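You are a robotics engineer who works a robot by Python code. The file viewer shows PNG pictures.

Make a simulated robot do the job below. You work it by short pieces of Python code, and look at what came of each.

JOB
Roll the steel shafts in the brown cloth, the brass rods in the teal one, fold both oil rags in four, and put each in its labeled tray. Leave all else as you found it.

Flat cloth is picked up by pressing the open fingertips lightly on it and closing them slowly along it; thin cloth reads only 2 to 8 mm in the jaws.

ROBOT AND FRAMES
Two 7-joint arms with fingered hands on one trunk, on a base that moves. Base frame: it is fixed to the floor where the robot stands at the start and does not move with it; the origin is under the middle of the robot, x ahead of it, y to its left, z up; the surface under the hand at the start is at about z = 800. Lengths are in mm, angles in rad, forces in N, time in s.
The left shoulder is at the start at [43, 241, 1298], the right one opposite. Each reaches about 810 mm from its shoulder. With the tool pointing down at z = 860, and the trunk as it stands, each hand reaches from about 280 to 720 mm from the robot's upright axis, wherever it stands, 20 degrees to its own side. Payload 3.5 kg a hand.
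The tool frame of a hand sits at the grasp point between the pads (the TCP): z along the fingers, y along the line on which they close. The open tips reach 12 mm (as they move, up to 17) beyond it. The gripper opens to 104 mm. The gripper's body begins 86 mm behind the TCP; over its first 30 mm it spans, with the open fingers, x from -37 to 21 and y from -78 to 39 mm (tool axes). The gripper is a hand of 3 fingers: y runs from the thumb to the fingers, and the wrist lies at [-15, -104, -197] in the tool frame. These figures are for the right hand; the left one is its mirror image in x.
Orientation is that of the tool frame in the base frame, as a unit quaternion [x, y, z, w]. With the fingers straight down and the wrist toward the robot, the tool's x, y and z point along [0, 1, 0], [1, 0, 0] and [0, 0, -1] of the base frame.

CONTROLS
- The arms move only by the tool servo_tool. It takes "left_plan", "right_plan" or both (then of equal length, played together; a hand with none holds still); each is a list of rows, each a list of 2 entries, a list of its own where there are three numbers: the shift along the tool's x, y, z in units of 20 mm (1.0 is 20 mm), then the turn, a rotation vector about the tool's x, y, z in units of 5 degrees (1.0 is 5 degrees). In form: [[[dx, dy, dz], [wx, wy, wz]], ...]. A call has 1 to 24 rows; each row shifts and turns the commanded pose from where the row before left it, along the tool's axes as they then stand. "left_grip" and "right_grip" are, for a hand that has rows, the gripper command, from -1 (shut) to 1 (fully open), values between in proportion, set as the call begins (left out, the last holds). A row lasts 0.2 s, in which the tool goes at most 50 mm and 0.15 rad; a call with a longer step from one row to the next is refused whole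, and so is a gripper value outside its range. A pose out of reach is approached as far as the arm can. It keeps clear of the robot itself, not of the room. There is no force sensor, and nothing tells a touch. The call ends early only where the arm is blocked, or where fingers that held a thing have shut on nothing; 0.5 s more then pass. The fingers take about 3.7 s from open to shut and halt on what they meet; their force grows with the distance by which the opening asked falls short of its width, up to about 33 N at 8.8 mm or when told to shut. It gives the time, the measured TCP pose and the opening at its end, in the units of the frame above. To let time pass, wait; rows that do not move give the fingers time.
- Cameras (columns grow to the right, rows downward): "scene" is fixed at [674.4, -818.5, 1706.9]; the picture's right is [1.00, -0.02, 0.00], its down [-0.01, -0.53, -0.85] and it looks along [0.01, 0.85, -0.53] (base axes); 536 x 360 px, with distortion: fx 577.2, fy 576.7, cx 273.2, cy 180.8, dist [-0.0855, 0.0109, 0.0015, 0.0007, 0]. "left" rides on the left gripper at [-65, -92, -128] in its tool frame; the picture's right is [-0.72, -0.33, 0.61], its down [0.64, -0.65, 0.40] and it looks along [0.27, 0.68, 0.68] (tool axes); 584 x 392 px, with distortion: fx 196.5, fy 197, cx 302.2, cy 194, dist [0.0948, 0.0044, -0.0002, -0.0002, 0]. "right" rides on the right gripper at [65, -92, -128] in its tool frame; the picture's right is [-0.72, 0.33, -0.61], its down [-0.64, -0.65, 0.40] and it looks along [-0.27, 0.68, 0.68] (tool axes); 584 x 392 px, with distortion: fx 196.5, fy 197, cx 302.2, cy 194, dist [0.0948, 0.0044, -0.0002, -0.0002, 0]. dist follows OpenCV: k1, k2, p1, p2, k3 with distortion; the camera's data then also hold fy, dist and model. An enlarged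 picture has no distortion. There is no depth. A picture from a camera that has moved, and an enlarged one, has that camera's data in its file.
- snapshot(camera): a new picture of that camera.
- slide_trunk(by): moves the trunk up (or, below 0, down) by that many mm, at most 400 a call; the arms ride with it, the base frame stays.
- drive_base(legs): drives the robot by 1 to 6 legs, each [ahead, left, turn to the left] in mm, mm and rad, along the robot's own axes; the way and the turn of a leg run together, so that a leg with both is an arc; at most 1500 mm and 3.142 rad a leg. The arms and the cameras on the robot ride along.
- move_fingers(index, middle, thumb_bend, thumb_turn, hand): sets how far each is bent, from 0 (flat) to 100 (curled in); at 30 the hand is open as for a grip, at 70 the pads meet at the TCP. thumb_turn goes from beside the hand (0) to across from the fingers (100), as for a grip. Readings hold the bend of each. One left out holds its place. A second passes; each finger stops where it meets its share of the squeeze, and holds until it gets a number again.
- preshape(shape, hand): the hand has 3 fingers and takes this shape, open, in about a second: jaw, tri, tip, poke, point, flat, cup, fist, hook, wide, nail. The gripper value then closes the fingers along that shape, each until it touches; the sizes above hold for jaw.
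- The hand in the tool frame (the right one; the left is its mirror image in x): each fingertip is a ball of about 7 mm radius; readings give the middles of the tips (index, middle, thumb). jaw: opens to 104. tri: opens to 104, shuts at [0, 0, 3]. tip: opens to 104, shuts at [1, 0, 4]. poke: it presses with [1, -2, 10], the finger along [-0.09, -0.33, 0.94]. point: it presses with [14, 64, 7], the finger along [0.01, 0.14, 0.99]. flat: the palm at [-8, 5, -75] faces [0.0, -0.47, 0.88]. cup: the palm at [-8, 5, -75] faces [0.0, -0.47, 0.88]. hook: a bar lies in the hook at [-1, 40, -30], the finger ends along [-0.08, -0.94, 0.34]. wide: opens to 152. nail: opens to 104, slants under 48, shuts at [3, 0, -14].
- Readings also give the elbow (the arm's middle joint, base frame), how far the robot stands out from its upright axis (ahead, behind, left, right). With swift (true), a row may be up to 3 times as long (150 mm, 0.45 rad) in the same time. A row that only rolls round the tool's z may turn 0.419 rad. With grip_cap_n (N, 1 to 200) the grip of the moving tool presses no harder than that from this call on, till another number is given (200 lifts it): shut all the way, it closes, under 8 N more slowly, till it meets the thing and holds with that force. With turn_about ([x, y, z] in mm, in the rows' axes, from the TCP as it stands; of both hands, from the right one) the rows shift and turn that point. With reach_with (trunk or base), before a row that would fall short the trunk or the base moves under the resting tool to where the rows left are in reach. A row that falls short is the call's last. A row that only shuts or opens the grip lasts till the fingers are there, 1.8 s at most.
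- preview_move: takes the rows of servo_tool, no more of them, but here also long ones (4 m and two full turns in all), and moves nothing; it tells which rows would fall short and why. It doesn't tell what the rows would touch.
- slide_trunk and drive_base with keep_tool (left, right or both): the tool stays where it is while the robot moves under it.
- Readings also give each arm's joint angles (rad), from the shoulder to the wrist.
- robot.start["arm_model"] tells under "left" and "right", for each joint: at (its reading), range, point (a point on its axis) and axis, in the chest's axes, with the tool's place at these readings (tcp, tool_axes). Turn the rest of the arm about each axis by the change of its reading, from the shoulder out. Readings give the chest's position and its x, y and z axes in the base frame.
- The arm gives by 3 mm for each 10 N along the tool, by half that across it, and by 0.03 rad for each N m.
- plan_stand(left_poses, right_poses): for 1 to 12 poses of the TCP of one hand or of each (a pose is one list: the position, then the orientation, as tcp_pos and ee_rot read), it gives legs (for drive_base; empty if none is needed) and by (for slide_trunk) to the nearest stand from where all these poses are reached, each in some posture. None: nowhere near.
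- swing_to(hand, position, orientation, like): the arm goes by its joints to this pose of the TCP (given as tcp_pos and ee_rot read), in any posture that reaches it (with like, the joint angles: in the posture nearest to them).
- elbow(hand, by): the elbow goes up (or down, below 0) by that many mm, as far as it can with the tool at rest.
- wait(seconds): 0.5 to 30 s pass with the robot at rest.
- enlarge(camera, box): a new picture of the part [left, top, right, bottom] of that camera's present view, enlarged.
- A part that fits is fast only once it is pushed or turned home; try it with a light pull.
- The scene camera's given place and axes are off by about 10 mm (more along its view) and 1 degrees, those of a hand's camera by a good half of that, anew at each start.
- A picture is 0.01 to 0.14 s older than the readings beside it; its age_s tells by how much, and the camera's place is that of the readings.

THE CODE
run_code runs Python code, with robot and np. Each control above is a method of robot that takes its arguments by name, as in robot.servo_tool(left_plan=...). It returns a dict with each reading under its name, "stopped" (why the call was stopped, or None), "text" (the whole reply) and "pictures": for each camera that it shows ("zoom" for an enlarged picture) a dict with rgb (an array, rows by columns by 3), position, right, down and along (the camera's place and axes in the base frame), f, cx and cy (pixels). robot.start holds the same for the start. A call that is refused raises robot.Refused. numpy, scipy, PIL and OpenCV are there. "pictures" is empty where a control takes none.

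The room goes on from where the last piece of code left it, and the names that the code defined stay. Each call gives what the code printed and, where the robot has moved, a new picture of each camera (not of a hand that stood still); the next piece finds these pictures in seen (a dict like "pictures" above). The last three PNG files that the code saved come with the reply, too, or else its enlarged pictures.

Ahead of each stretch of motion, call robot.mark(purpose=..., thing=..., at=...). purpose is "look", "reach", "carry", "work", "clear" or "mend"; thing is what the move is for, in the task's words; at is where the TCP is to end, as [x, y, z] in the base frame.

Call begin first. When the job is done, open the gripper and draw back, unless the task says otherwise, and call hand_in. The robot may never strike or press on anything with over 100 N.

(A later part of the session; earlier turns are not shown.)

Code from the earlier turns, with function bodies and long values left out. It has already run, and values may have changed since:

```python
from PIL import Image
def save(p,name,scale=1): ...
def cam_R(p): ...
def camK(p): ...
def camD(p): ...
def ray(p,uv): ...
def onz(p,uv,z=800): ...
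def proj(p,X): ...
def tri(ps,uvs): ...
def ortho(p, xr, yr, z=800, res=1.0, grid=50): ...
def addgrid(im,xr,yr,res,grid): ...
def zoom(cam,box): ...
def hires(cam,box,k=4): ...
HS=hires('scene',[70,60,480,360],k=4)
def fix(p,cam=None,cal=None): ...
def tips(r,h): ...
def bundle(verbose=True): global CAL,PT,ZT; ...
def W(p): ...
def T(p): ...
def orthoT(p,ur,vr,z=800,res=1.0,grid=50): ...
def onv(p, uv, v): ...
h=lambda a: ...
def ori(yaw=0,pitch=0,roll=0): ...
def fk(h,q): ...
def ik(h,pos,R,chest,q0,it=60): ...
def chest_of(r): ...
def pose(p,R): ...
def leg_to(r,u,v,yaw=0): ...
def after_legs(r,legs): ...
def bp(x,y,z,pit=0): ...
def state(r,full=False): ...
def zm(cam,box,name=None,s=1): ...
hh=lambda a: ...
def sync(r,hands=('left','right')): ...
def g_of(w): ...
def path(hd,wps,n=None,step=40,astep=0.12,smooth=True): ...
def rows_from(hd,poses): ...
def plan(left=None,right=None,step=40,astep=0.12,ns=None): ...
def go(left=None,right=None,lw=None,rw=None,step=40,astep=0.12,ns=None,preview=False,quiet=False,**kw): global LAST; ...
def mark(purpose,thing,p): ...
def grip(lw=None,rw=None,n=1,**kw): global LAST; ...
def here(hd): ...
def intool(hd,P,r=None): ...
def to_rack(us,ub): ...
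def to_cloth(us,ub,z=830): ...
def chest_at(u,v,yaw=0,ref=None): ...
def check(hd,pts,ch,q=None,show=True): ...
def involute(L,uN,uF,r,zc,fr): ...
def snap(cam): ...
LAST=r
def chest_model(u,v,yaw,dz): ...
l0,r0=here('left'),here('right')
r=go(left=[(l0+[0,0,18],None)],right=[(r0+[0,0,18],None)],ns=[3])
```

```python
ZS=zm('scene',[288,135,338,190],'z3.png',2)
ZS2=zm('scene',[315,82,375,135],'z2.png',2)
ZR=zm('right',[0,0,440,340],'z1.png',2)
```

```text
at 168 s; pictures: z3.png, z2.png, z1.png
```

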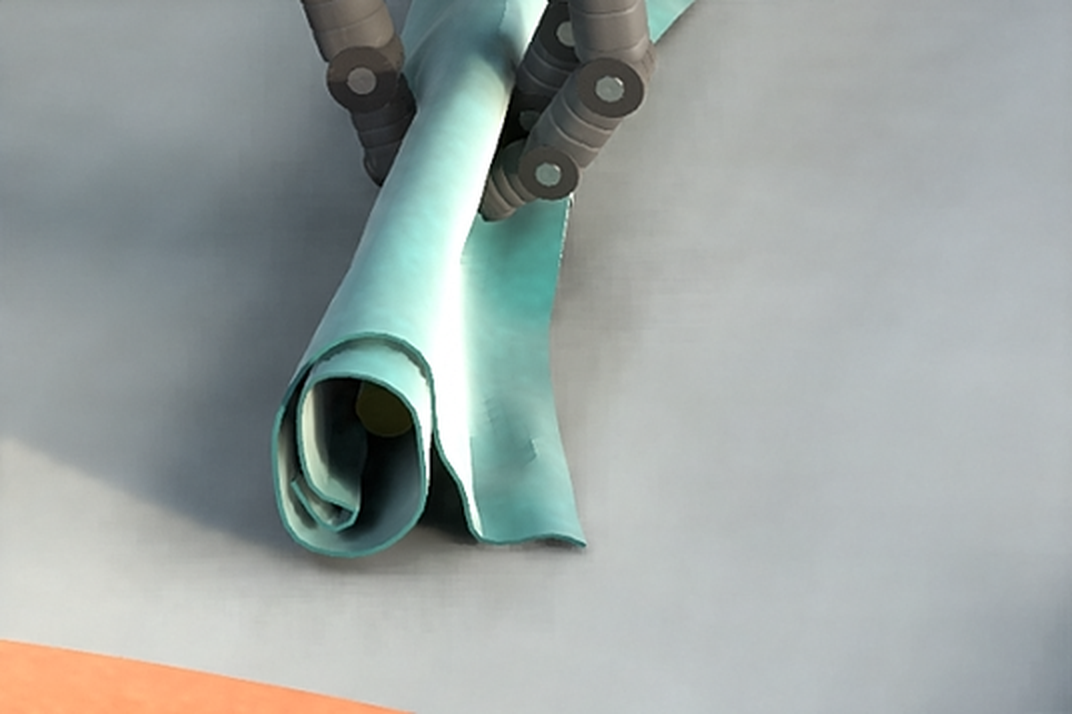

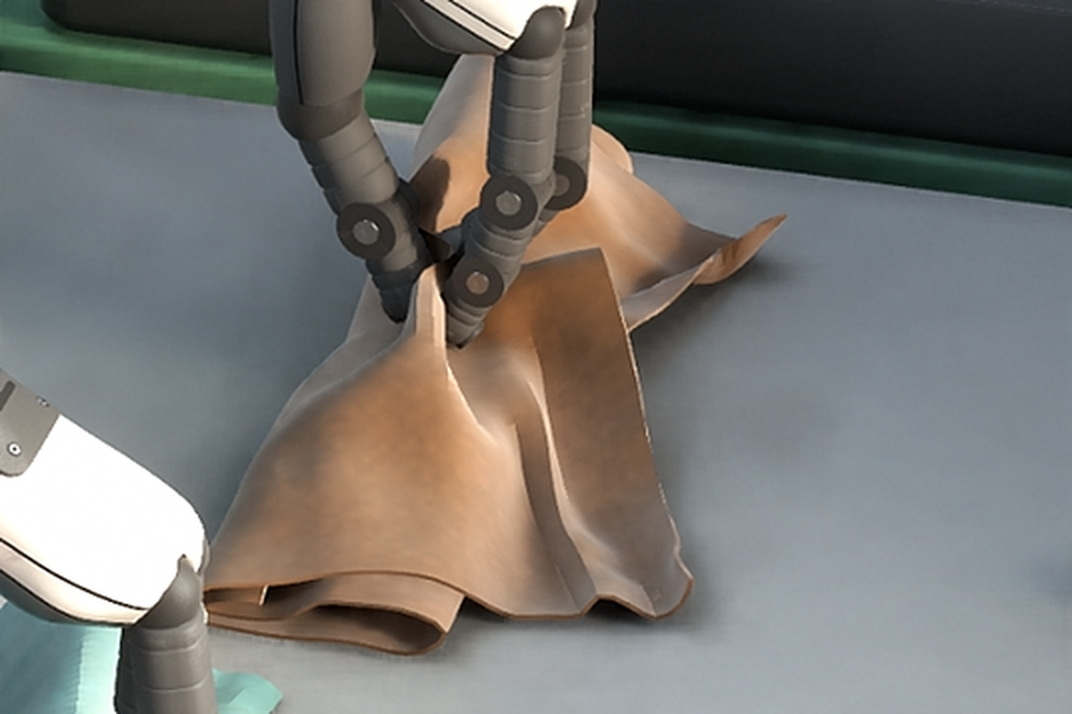

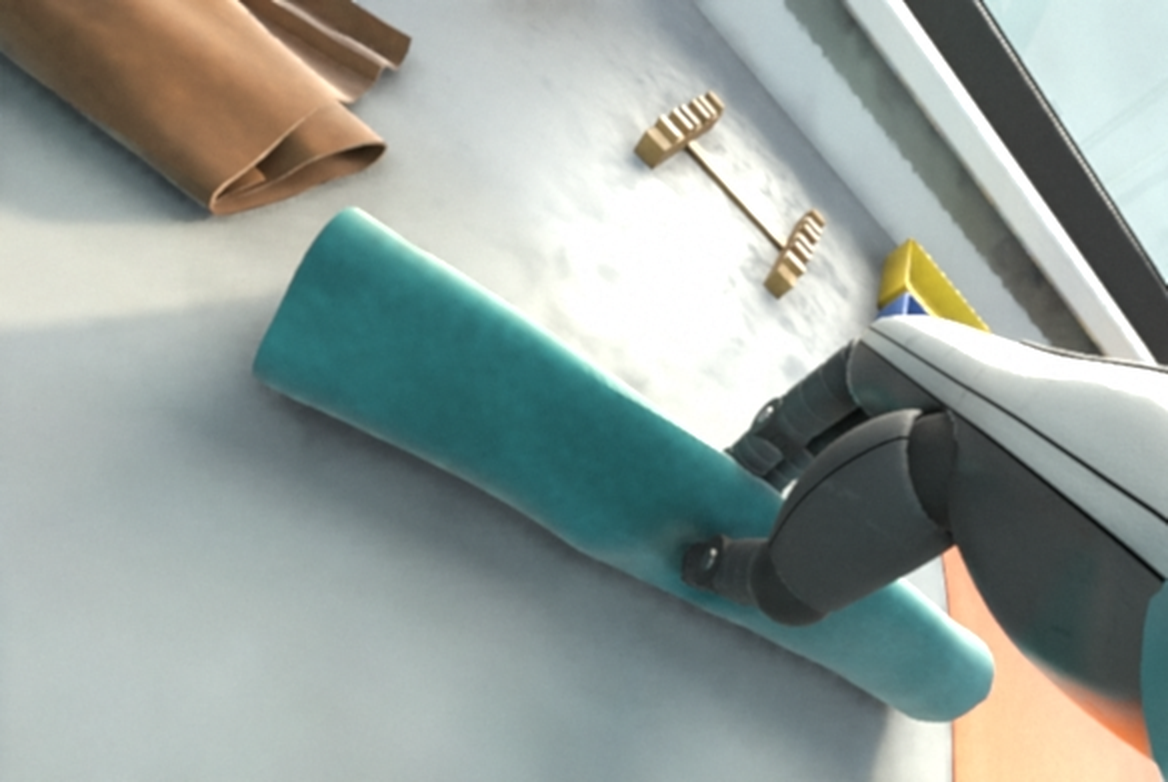

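```python
mark('mend','let go of the brown roll',[200,1129,870])
l0,r0=here('left'),here('right')
r=go(left=[(l0+[0,0,-3],None),(l0+[0,0,-3],None)],right=[(r0+[0,0,8],None),(r0+[0,0,18],None)],lw=56,ns=[2,9])
print(r['right_fingertips'])
ZS=zm('scene',[270,80,380,195],'z3.png',2)
ZR=zm('right',[0,0,440,340],'z1.png',2)
```

```text
t 170.7 stopped None base [-279.7  962.1] -0.4
left [ 200.  1129.1  828.2] ypr [ 0.1  1.  -0.2] w 55.8 bend [48.0, 49.0, 49.0, 100.0] tips [[235.3, 1122.5, 825.1], [235.0, 1140.3, 825.0], [164.7, 1128.8, 825.0]] elbow [-101.2 1331.6  945. ]
right [182.9 808.6 848.4] ypr [-0.2  0.9 -0.2] w 8.1 bend [69.0, 67.0, 63.0, 100.0] tips [[190.8, 813.4, 843.7], [191.6, 799.0, 844.3], [168.7, 806.5, 846.0]] elbow [-93.2 591.3 951. ]
  err {'left': [0.5, -0.4, 0.4], 'right': [-0.1, -0.4, -0.1]}
[[4.9, 7.8, 4.8], [-9.5, 8.7, 4.3], [-2.1, -14.2, 2.2]]
at 171 s; pictures: scene, right, left, z3.png, z1.png
```

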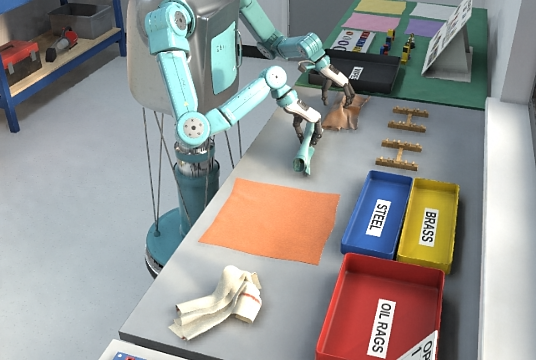

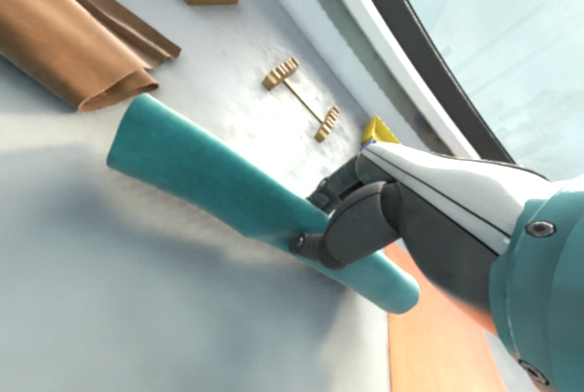

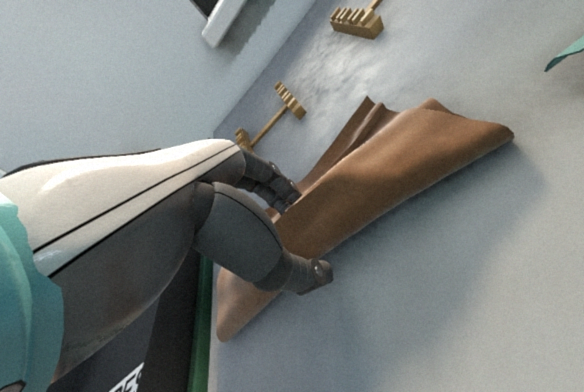

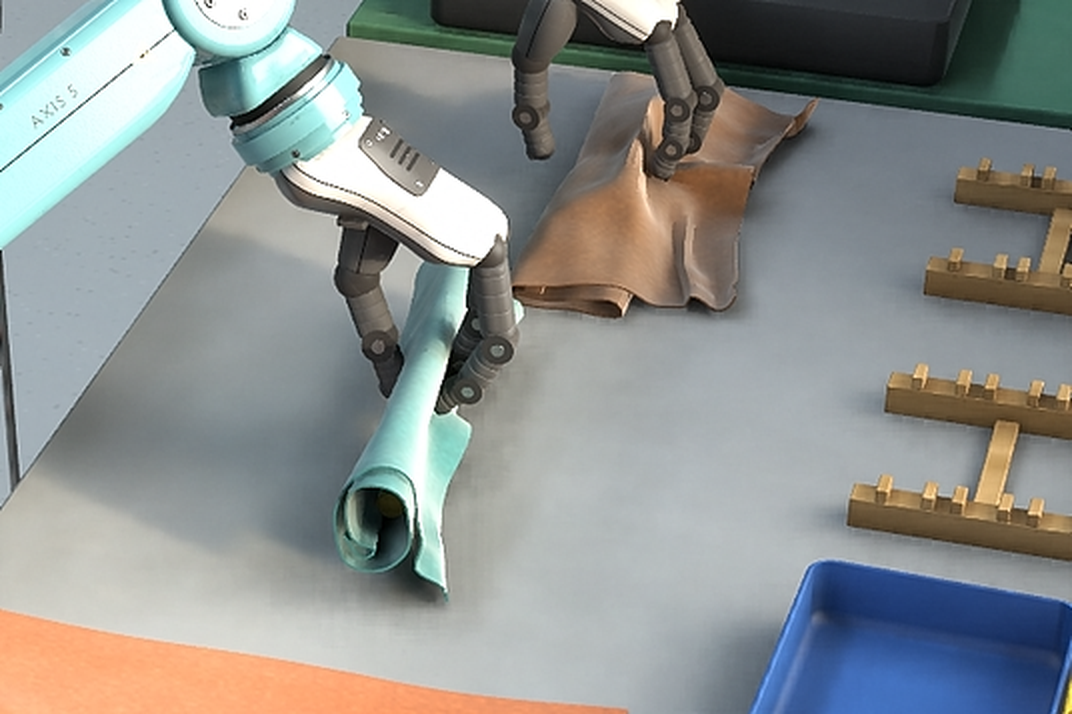

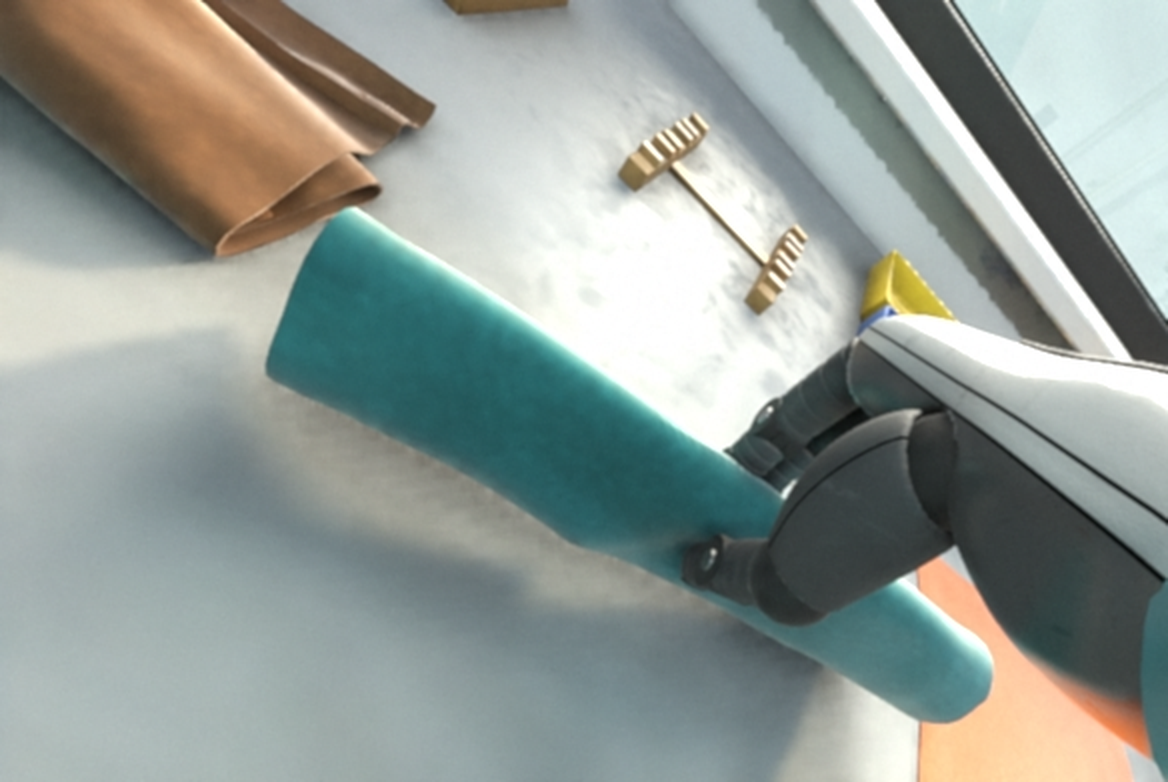

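```python
mark('carry','teal roll to the BRASS tray',[578,551,827])
l0,r0=here('left'),here('right')
r=go(left=[(l0+[0,0,22],None),(l0+[-25,0,65],None)],right=[(r0+[0,0,20],None),(r0+[15,-25,50],None)],ns=[2,3],quiet=True)
r=robot.drive_base(legs=[leg_to(LAST,-208,765,22)]); LAST=r; state(r); sync(r)
print(r['right_fingertips'])
ZS=zm('scene',[240,90,470,280],'z3.png',2)
```

```text
t 180.6 stopped None base [-209.   767.4] 22.0
left [ 150.3 1091.8  892.5] ypr [22.4  1.1 -0.1] w 55.5 bend [48.0, 48.0, 49.0, 100.0] tips [[185.5, 1099.1, 889.5], [178.4, 1115.4, 889.3], [117.7, 1078.1, 889.3]] elbow [-170.6 1185.2  955. ]
right [301.9 781.1 898.6] ypr [22.   0.8 -0.2] w 8.1 bend [70.0, 67.0, 63.0, 100.0] tips [[307.3, 788.6, 893.9], [313.5, 775.5, 894.5], [289.5, 773.8, 896.2]] elbow [131.2 488.4 971. ]
[[4.9, 7.8, 4.8], [-9.5, 8.7, 4.3], [-2.1, -14.2, 2.2]]
at 181 s; pictures: scene, right, left, z3.png
```

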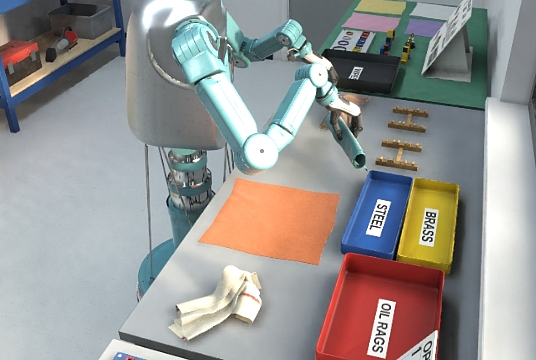

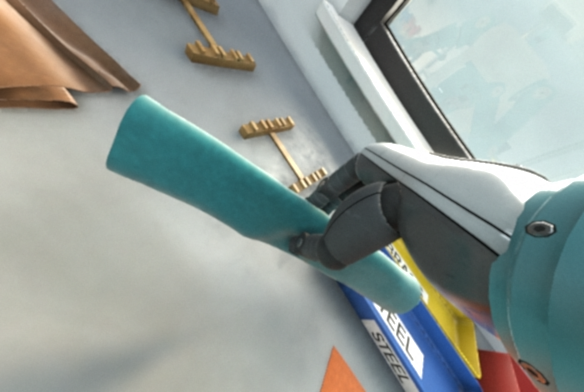

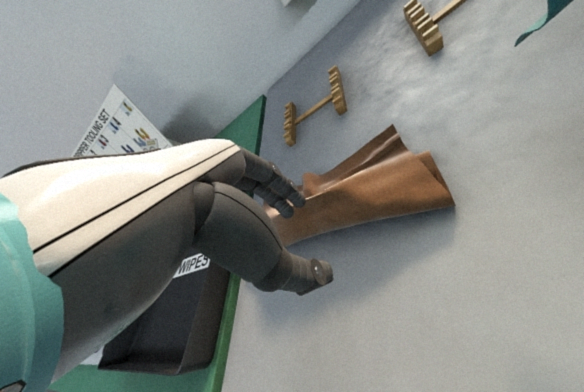

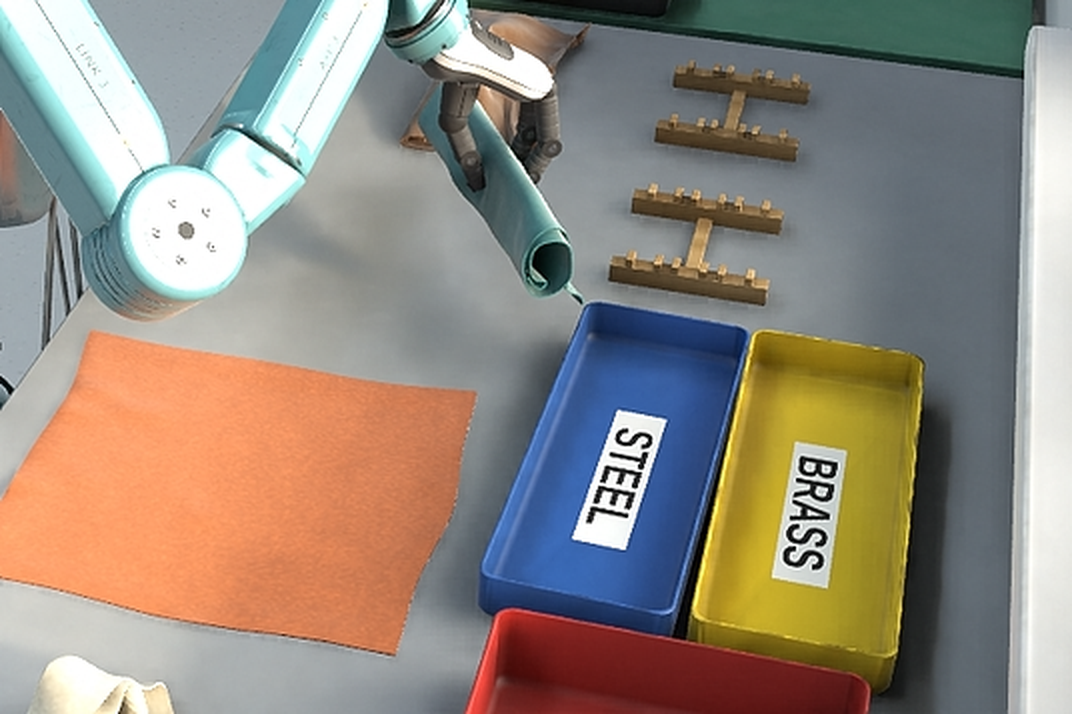

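```python
r=go(right=[([380,660,895],ori(12,1)),([450,575,880],ori(2,1)),([485,553,868],ori(0,1))],ns=[5,4,2])
ZS=zm('scene',[340,150,480,290],'z3.png',2)
zr=snap('right'); Image.fromarray(orthoT(zr,(380,680),(360,760),840,0.5,grid=20)).save('o1.png')
```

```text
t 184.3 stopped None base [-208.9  767.3] 22.0
left [ 150.6 1091.3  892.6] ypr [22.4  1.1 -0.1] w 55.5 bend [48.0, 48.0, 49.0, 100.0] tips [[185.7, 1098.6, 889.6], [178.7, 1115.0, 889.4], [118.0, 1077.7, 889.4]] elbow [-169.6 1185.5  955. ]
right [485.4 552.9 868.3] ypr [ 0.3  1.  -0. ] w 8.1 bend [70.0, 67.0, 63.0, 100.0] tips [[493.3, 557.9, 863.6], [494.2, 543.5, 864.2], [472.1, 550.0, 865.7]] elbow [ 133.4  407.8 1020. ]
  err {'right': [0.4, -0.1, 0.3]}
at 185 s; pictures: scene, right, z3.png, o1.png
```

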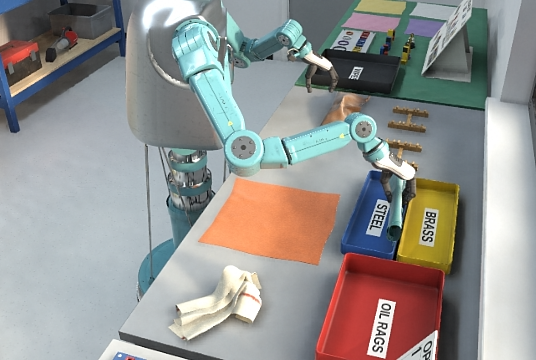

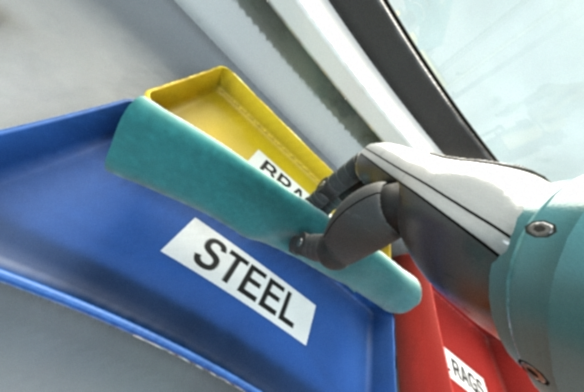

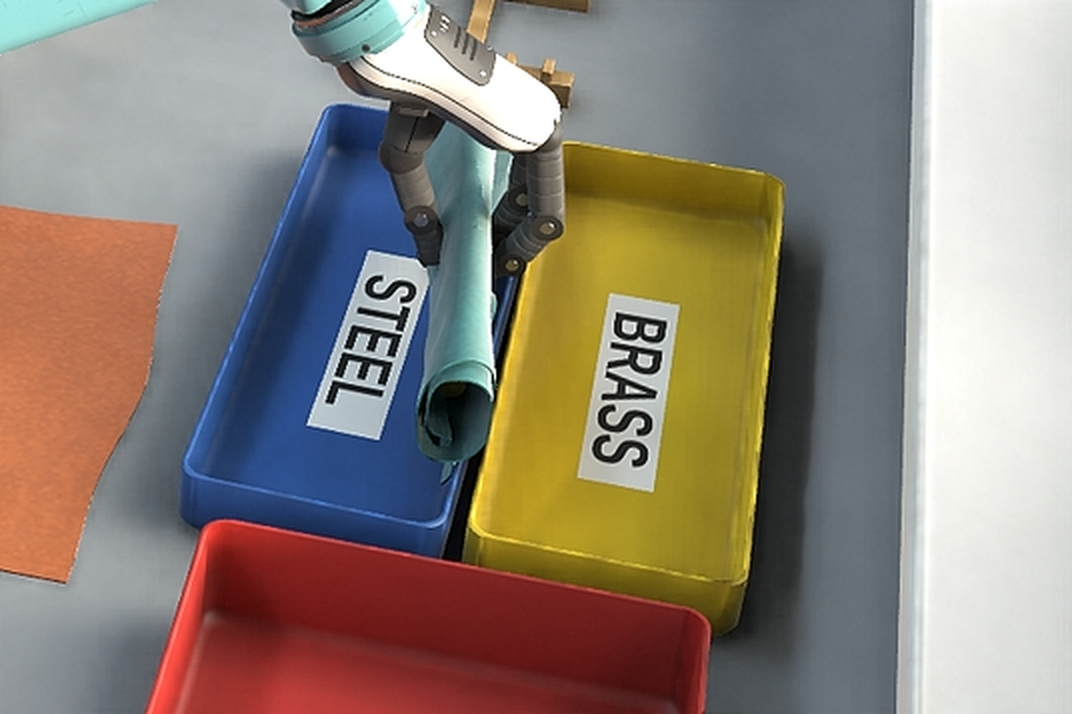

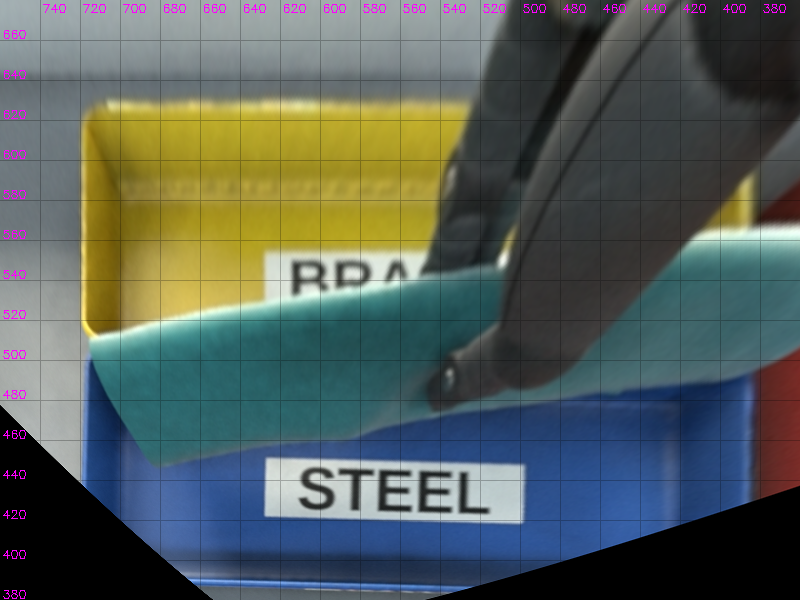

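```python
zs=fix(ZS)
X,e=tri([zs,zr],[(455,420),(408,293)]);print('right end',T(X),e, onv(zs,[(455,420)],412))
print('left end',onv(zr,[(125,133)],693))
mark('carry','teal roll to the BRASS tray',[578,551,827])
o=ori(-5,1)
r=go(right=[([512,551,865],o),([542,551,860],None),([558,551,843],None),([576,551,830],None)],ns=[2,2,2,3])
ZS=zm('scene',[380,160,480,290],'z3.png',2)
ZS1=zm('scene',[400,220,455,265],'z2.png',2)
```

```text
right end [502.  405.9 872.7] [1.5130297936186925, 1.5130297936186852] [[500.3 412.  867.2]]
left end [[470.2 693.  847.4]]
t 187.4 stopped None base [-209.   767.3] 22.0
left [ 148.5 1091.7  892.8] ypr [22.4  1.1 -0.2] w 55.5 bend [48.0, 48.0, 49.0, 100.0] tips [[183.6, 1099.0, 889.8], [176.5, 1115.3, 889.7], [115.9, 1078.0, 889.5]] elbow [-170.6 1185.2  955. ]
right [577.  551.5 843.6] ypr [-4.9  2.2 -0.2] w 7.8 bend [71.0, 71.0, 62.0, 100.0] tips [[581.4, 556.4, 840.8], [582.7, 542.2, 842.4], [557.6, 550.0, 840.1]] elbow [ 192.6  488.3 1039. ]
  err {'right': [1.0, 0.5, 13.6]}
at 187 s; pictures: scene, right, z3.png, z2.png
```

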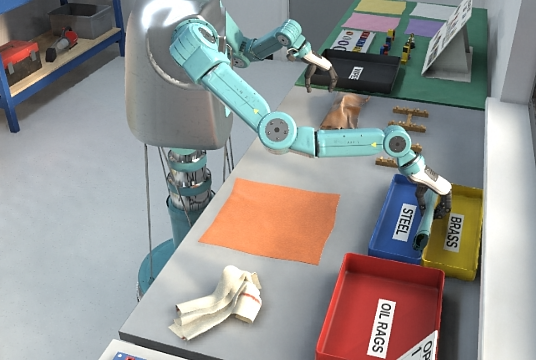

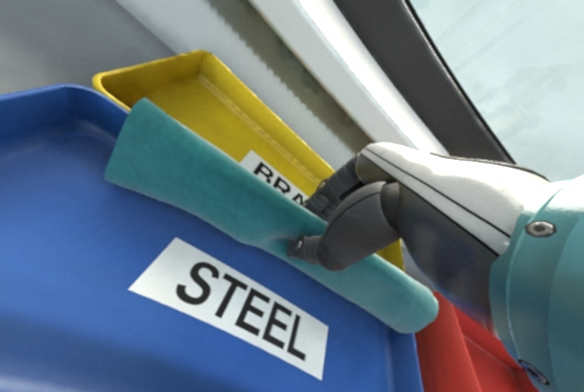

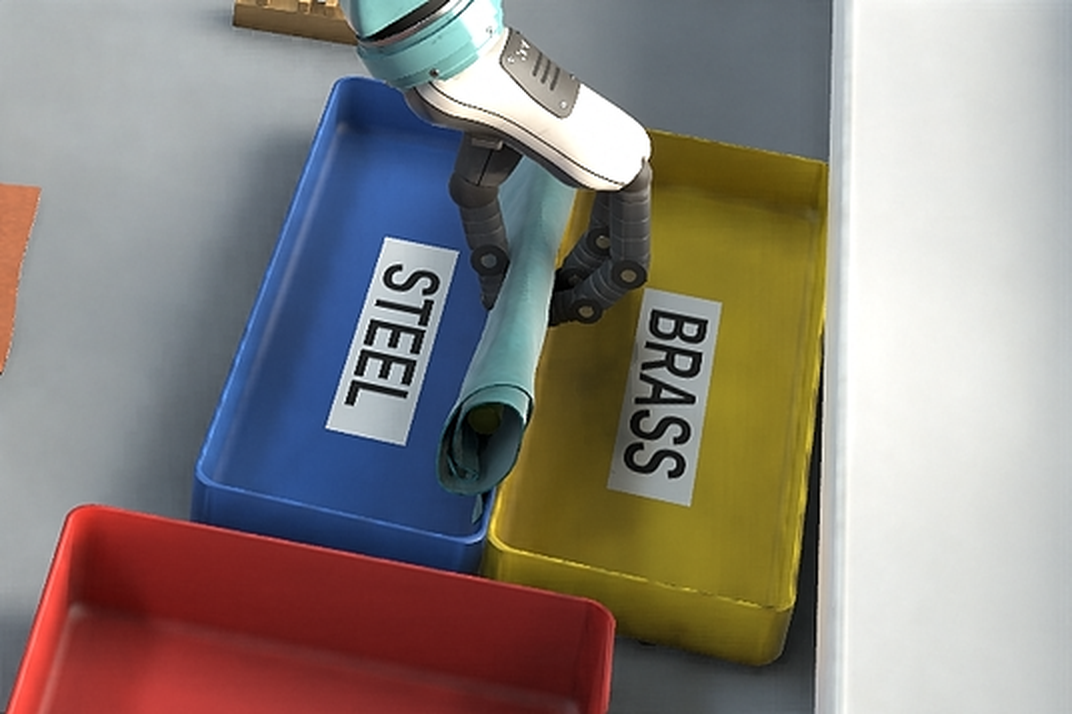

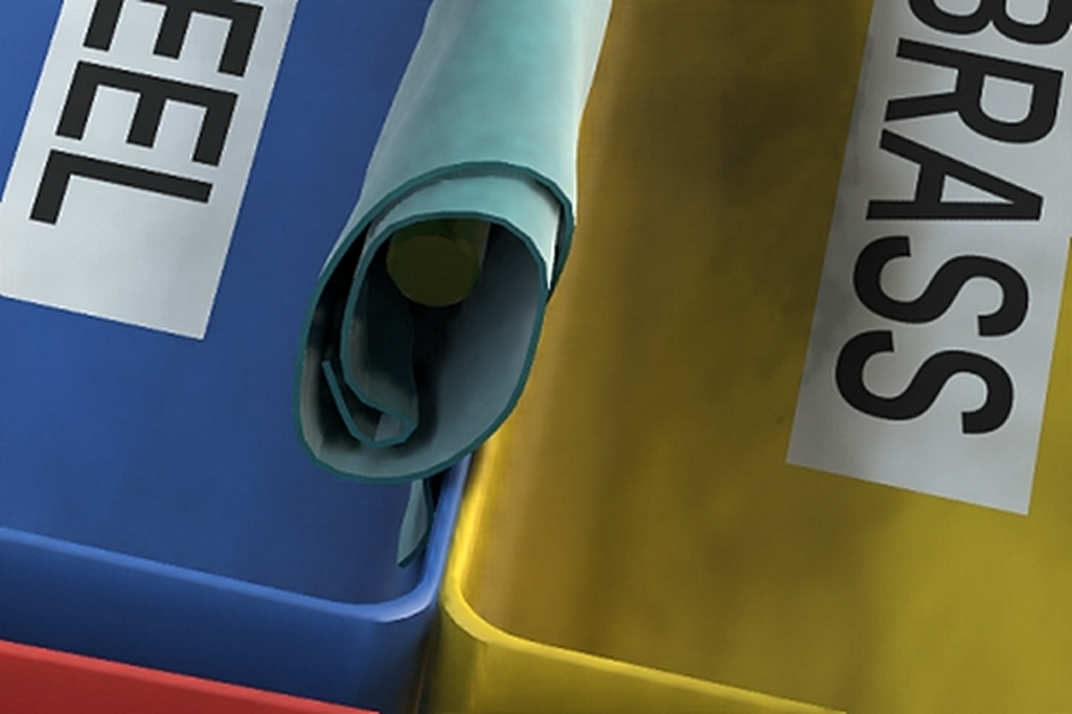

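```python
mark('mend','lift the teal roll off the tray rims',[580,551,900])
r=go(right=[([576,551,860],None),([580,551,903],ori(-5,4))],ns=[1,2])
print(r['right_fingertips'])
ZS=zm('scene',[350,140,510,300],'z3.png',2)
ZR=zm('right',[60,20,480,392],'z2.png',2)
ZS2=zm('scene',[110,60,300,240],'z1.png',2)
```

```text
t 188.6 stopped None base [-209.   767.3] 22.0
left [ 150.5 1091.3  892.8] ypr [22.4  1.1 -0.1] w 55.5 bend [48.0, 48.0, 49.0, 100.0] tips [[185.6, 1098.6, 889.8], [178.6, 1115.0, 889.6], [117.9, 1077.7, 889.6]] elbow [-169.6 1185.5  955. ]
right [580.3 551.1 904.2] ypr [-5.   4.   0.1] w 4.2 bend [70.0, 68.0, 63.0, 100.0] tips [[587.2, 556.8, 900.8], [589.3, 544.1, 900.2], [564.6, 549.0, 902.1]] elbow [ 193.6  472.8 1050. ]
  err {'right': [0.3, 0.1, 1.2]}
[[6.2, 6.1, 3.9], [-6.2, 9.3, 4.7], [-3.5, -15.5, 1.0]]
at 190 s; pictures: scene, right, z3.png, z2.png, z1.png
```

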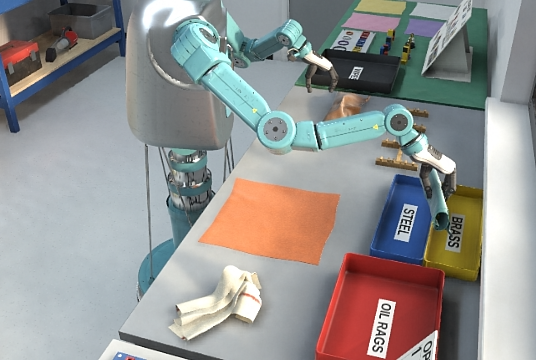

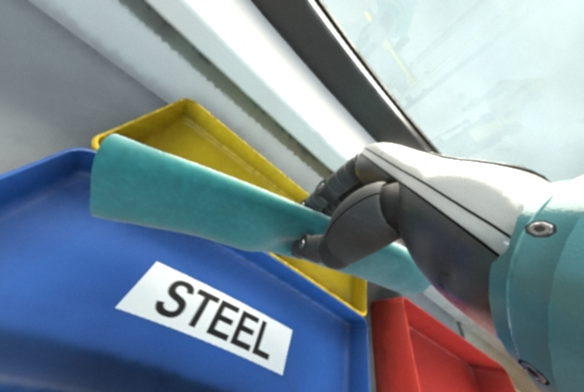

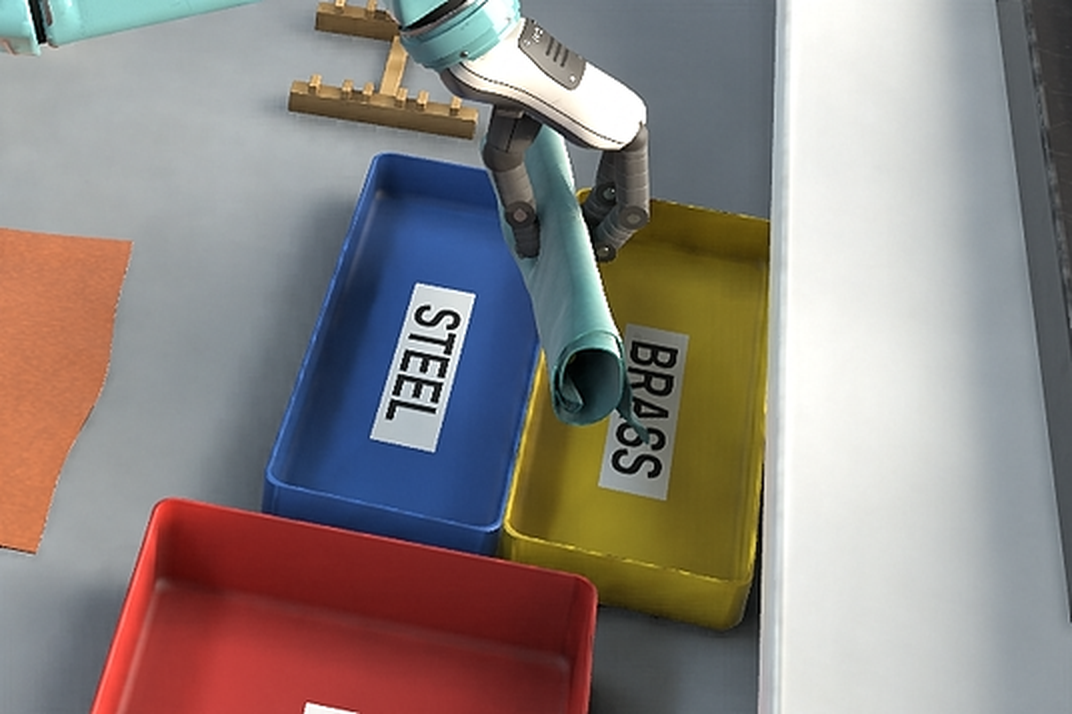

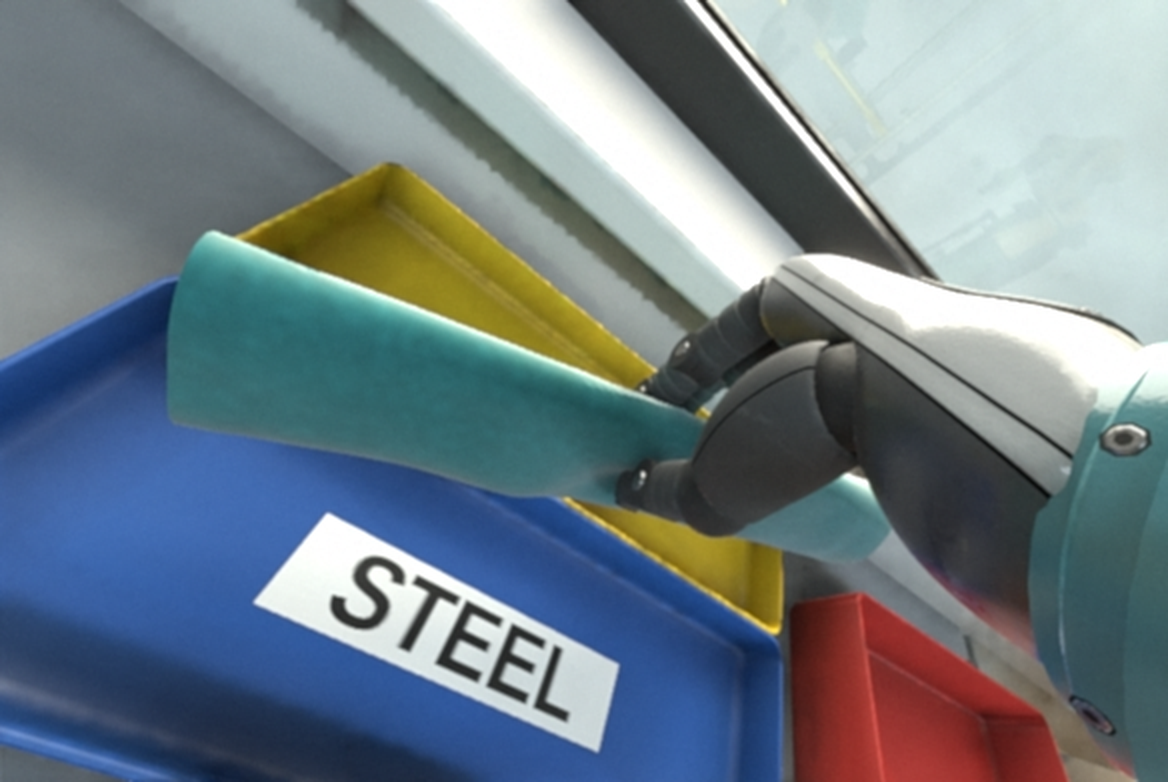

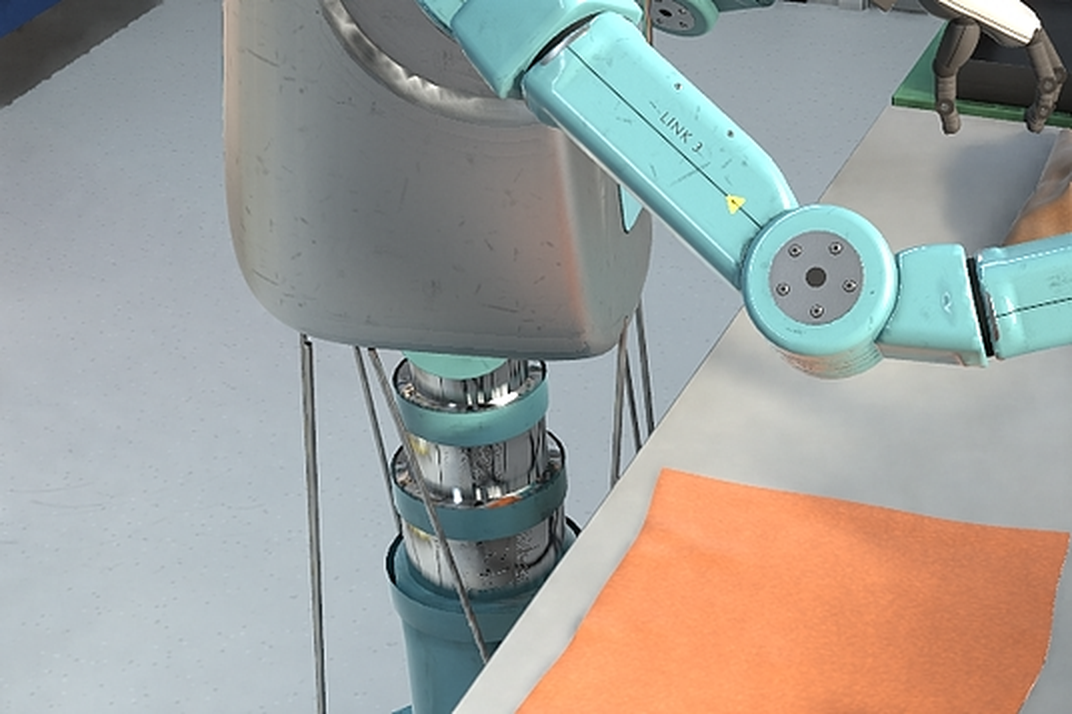

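```python
zs=fix(ZS);zr=fix(ZR)
def trays(z,blue,yel,zz=831):
    print('blue',T(onz(z,blue,zz)).round(0).tolist()); print('yellow',T(onz(z,yel,zz)).round(0).tolist())
trays(zs,[(376,152),(265,478),(503,531)],[(578,187),(503,535),(752,586)])
print('labels',T(onz(zs,[(415,283),(476,294),(435,452),(370,439)],802.5)).round(0).tolist(),T(onz(zs,[(627,324),(688,335),(667,500),(598,487)],802.5)).round(0).tolist())
print('orig labels',T(onz(fix(HS),[(1214,552),(1266,561),(1231,700),(1173,689)],802.5)).round(0).tolist(),T(onz(fix(HS),[(1413,588),(1467,597),(1447,741),(1388,730)],802.5)).round(0).tolist())
print('rim from hand cam',T(onz(zr,[(388,160),(781,635),(175,277)],831)))
for nm,a,b in (('R top',(590,348),(865,480)),('R bottom',(580,424),(868,556)),('R mid',(588,386),(872,520))):
    X,e=tri([zs,zr],[a,b]);print(nm,T(X),np.round(e,1))
tcp=T(LAST['right_tcp_pos'])
print('left end top/bottom on v',onv(zr,[(215,232),(170,420)],tcp[1]+136))
ZS1=zm('scene',[405,135,475,245],'z1.png',3)
pl=snap('left'); ZL=zm('left',[380,0,584,140],'z2.png',2)
```

```text
blue [[462.0, 727.0, 831.0], [450.0, 384.0, 831.0], [575.0, 379.0, 831.0]]
yellow [[588.0, 724.0, 831.0], [576.0, 376.0, 831.0], [699.0, 375.0, 831.0]]
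labels [[502.0, 630.0, 802.0], [539.0, 630.0, 802.0], [533.0, 470.0, 802.0], [497.0, 470.0, 802.0]] [[628.0, 626.0, 802.0], [663.0, 626.0, 802.0], [658.0, 467.0, 802.0], [622.0, 467.0, 802.0]]
orig labels [[423.0, 629.0, 802.0], [459.0, 629.0, 802.0], [461.0, 470.0, 802.0], [424.0, 470.0, 802.0]] [[559.0, 628.0, 802.0], [594.0, 628.0, 802.0], [594.0, 470.0, 802.0], [559.0, 470.0, 802.0]]
rim from hand cam [[707.7 719.6 831. ]
 [579.3 372.4 831. ]
 [580.4 721.5 831. ]]
R top [611.3 432.7 926.3] [12.1 12.1]
R bottom [605.3 389.3 902.6] [3.1 3.1]
R mid [609.6 408.1 916.2] [7.3 7.3]
left end top/bottom on v [[552.7 687.1 912.4]
 [538.5 687.1 824.1]]
at 192 s; pictures: z1.png, z2.png
```

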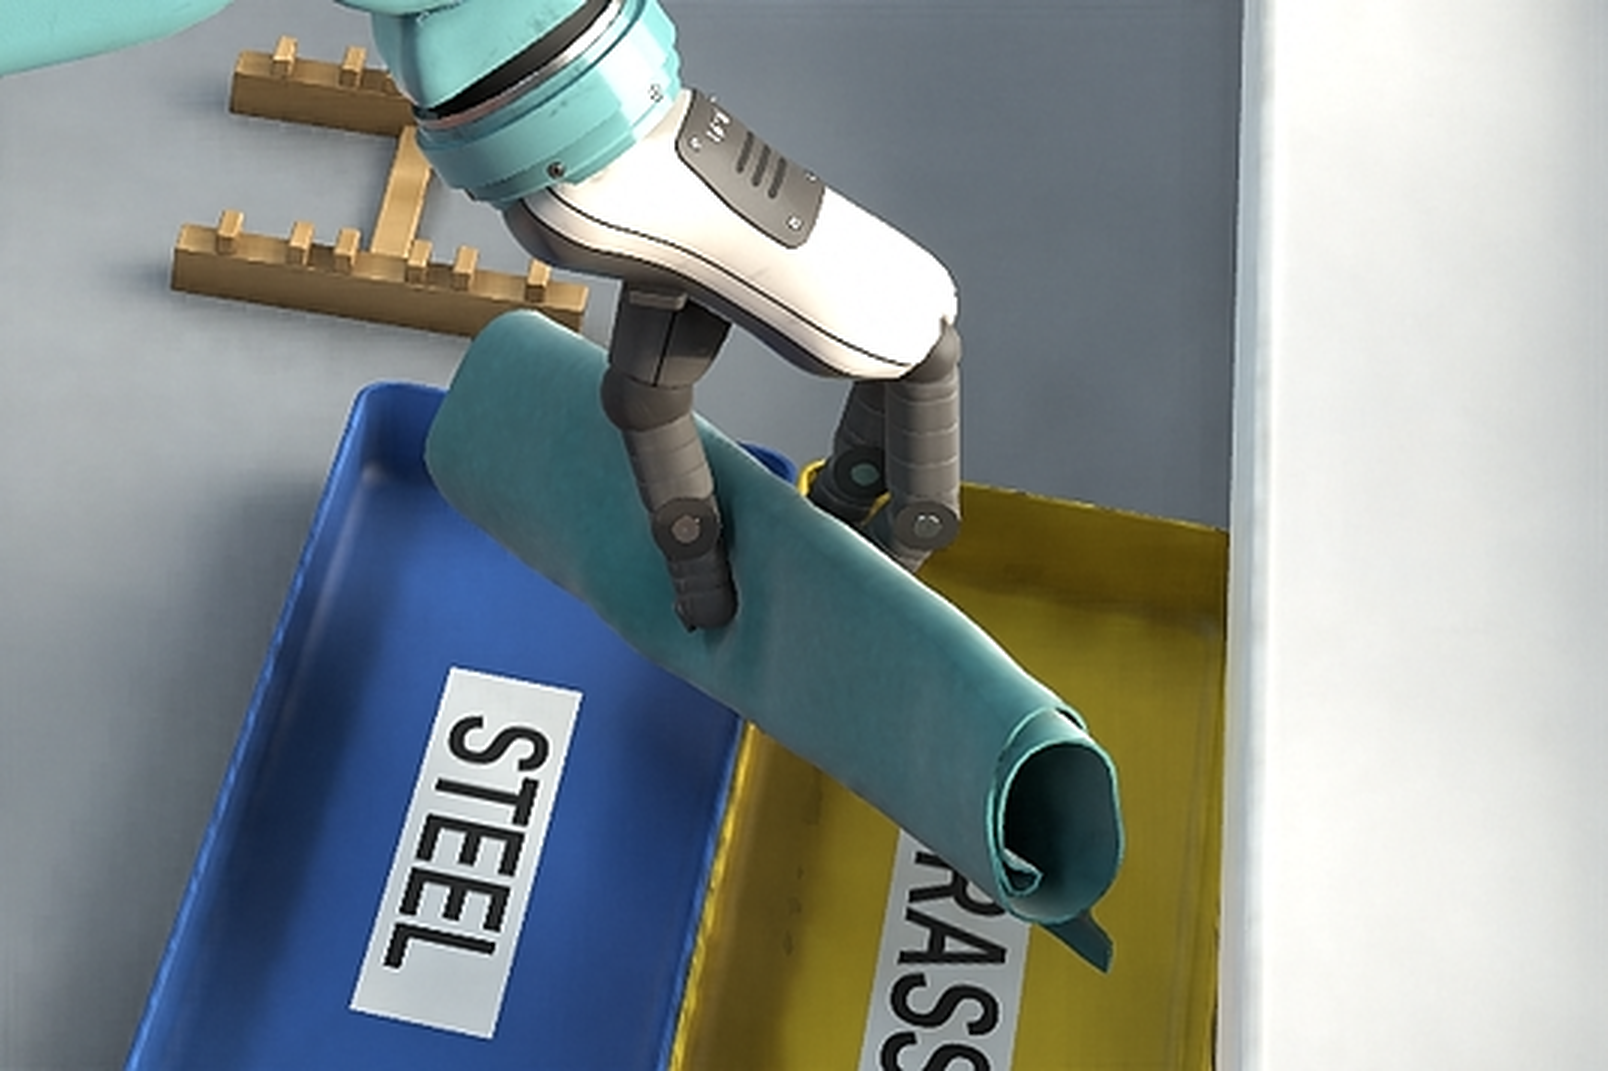

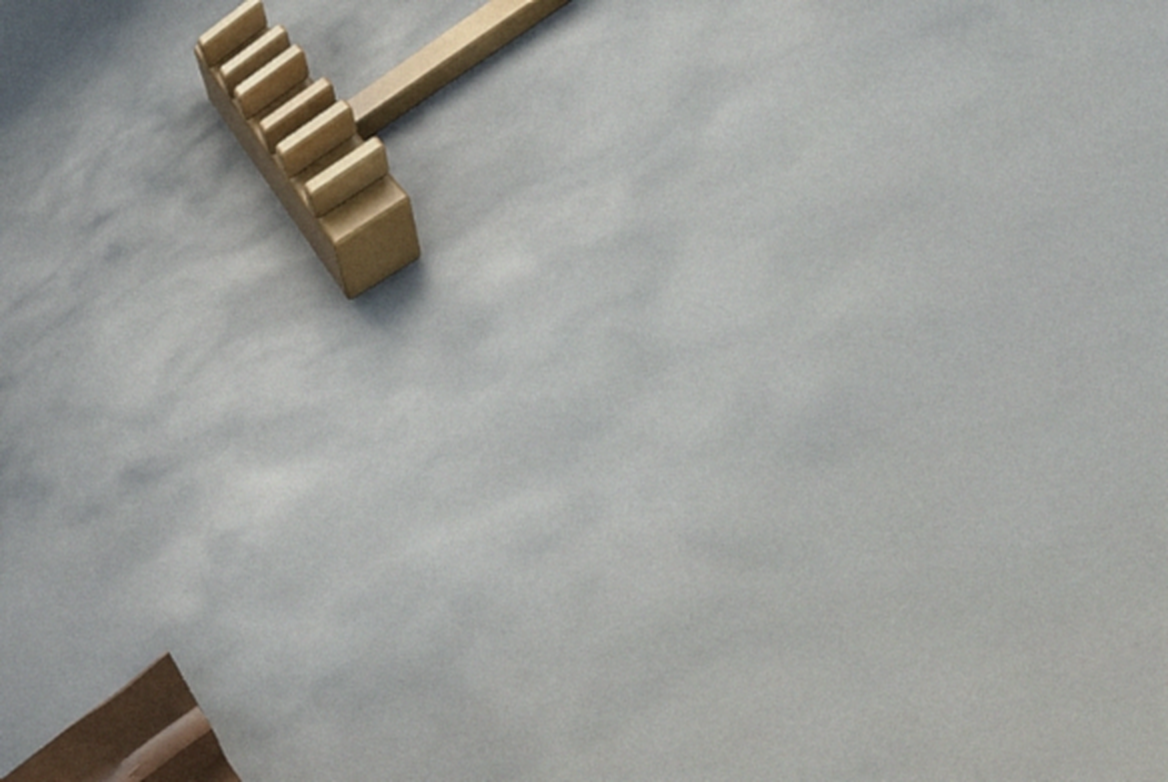

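```python
ZS1=zm('scene',[400,135,490,245],'z1.png',2)
ZR=zm('right',[0,40,500,392],'z2.png',2)
pv=robot.preview_move(right_plan=[[[0,0,0],[0,0,0]]]); print(pv['text'])
print(T(tips(LAST,'right')))
```

```text
every row is in reach
right fingertips at the last pose, as now bent (base frame): [[1100.0, 354.0, 900.0], [1101.0, 341.0, 898.0], [1078.0, 344.0, 902.0]]
[[587.2 556.8 900.8]
 [589.3 544.1 900.2]
 [564.6 549.  902.1]]
at 192 s; pictures: scene, z1.png, z2.png
```

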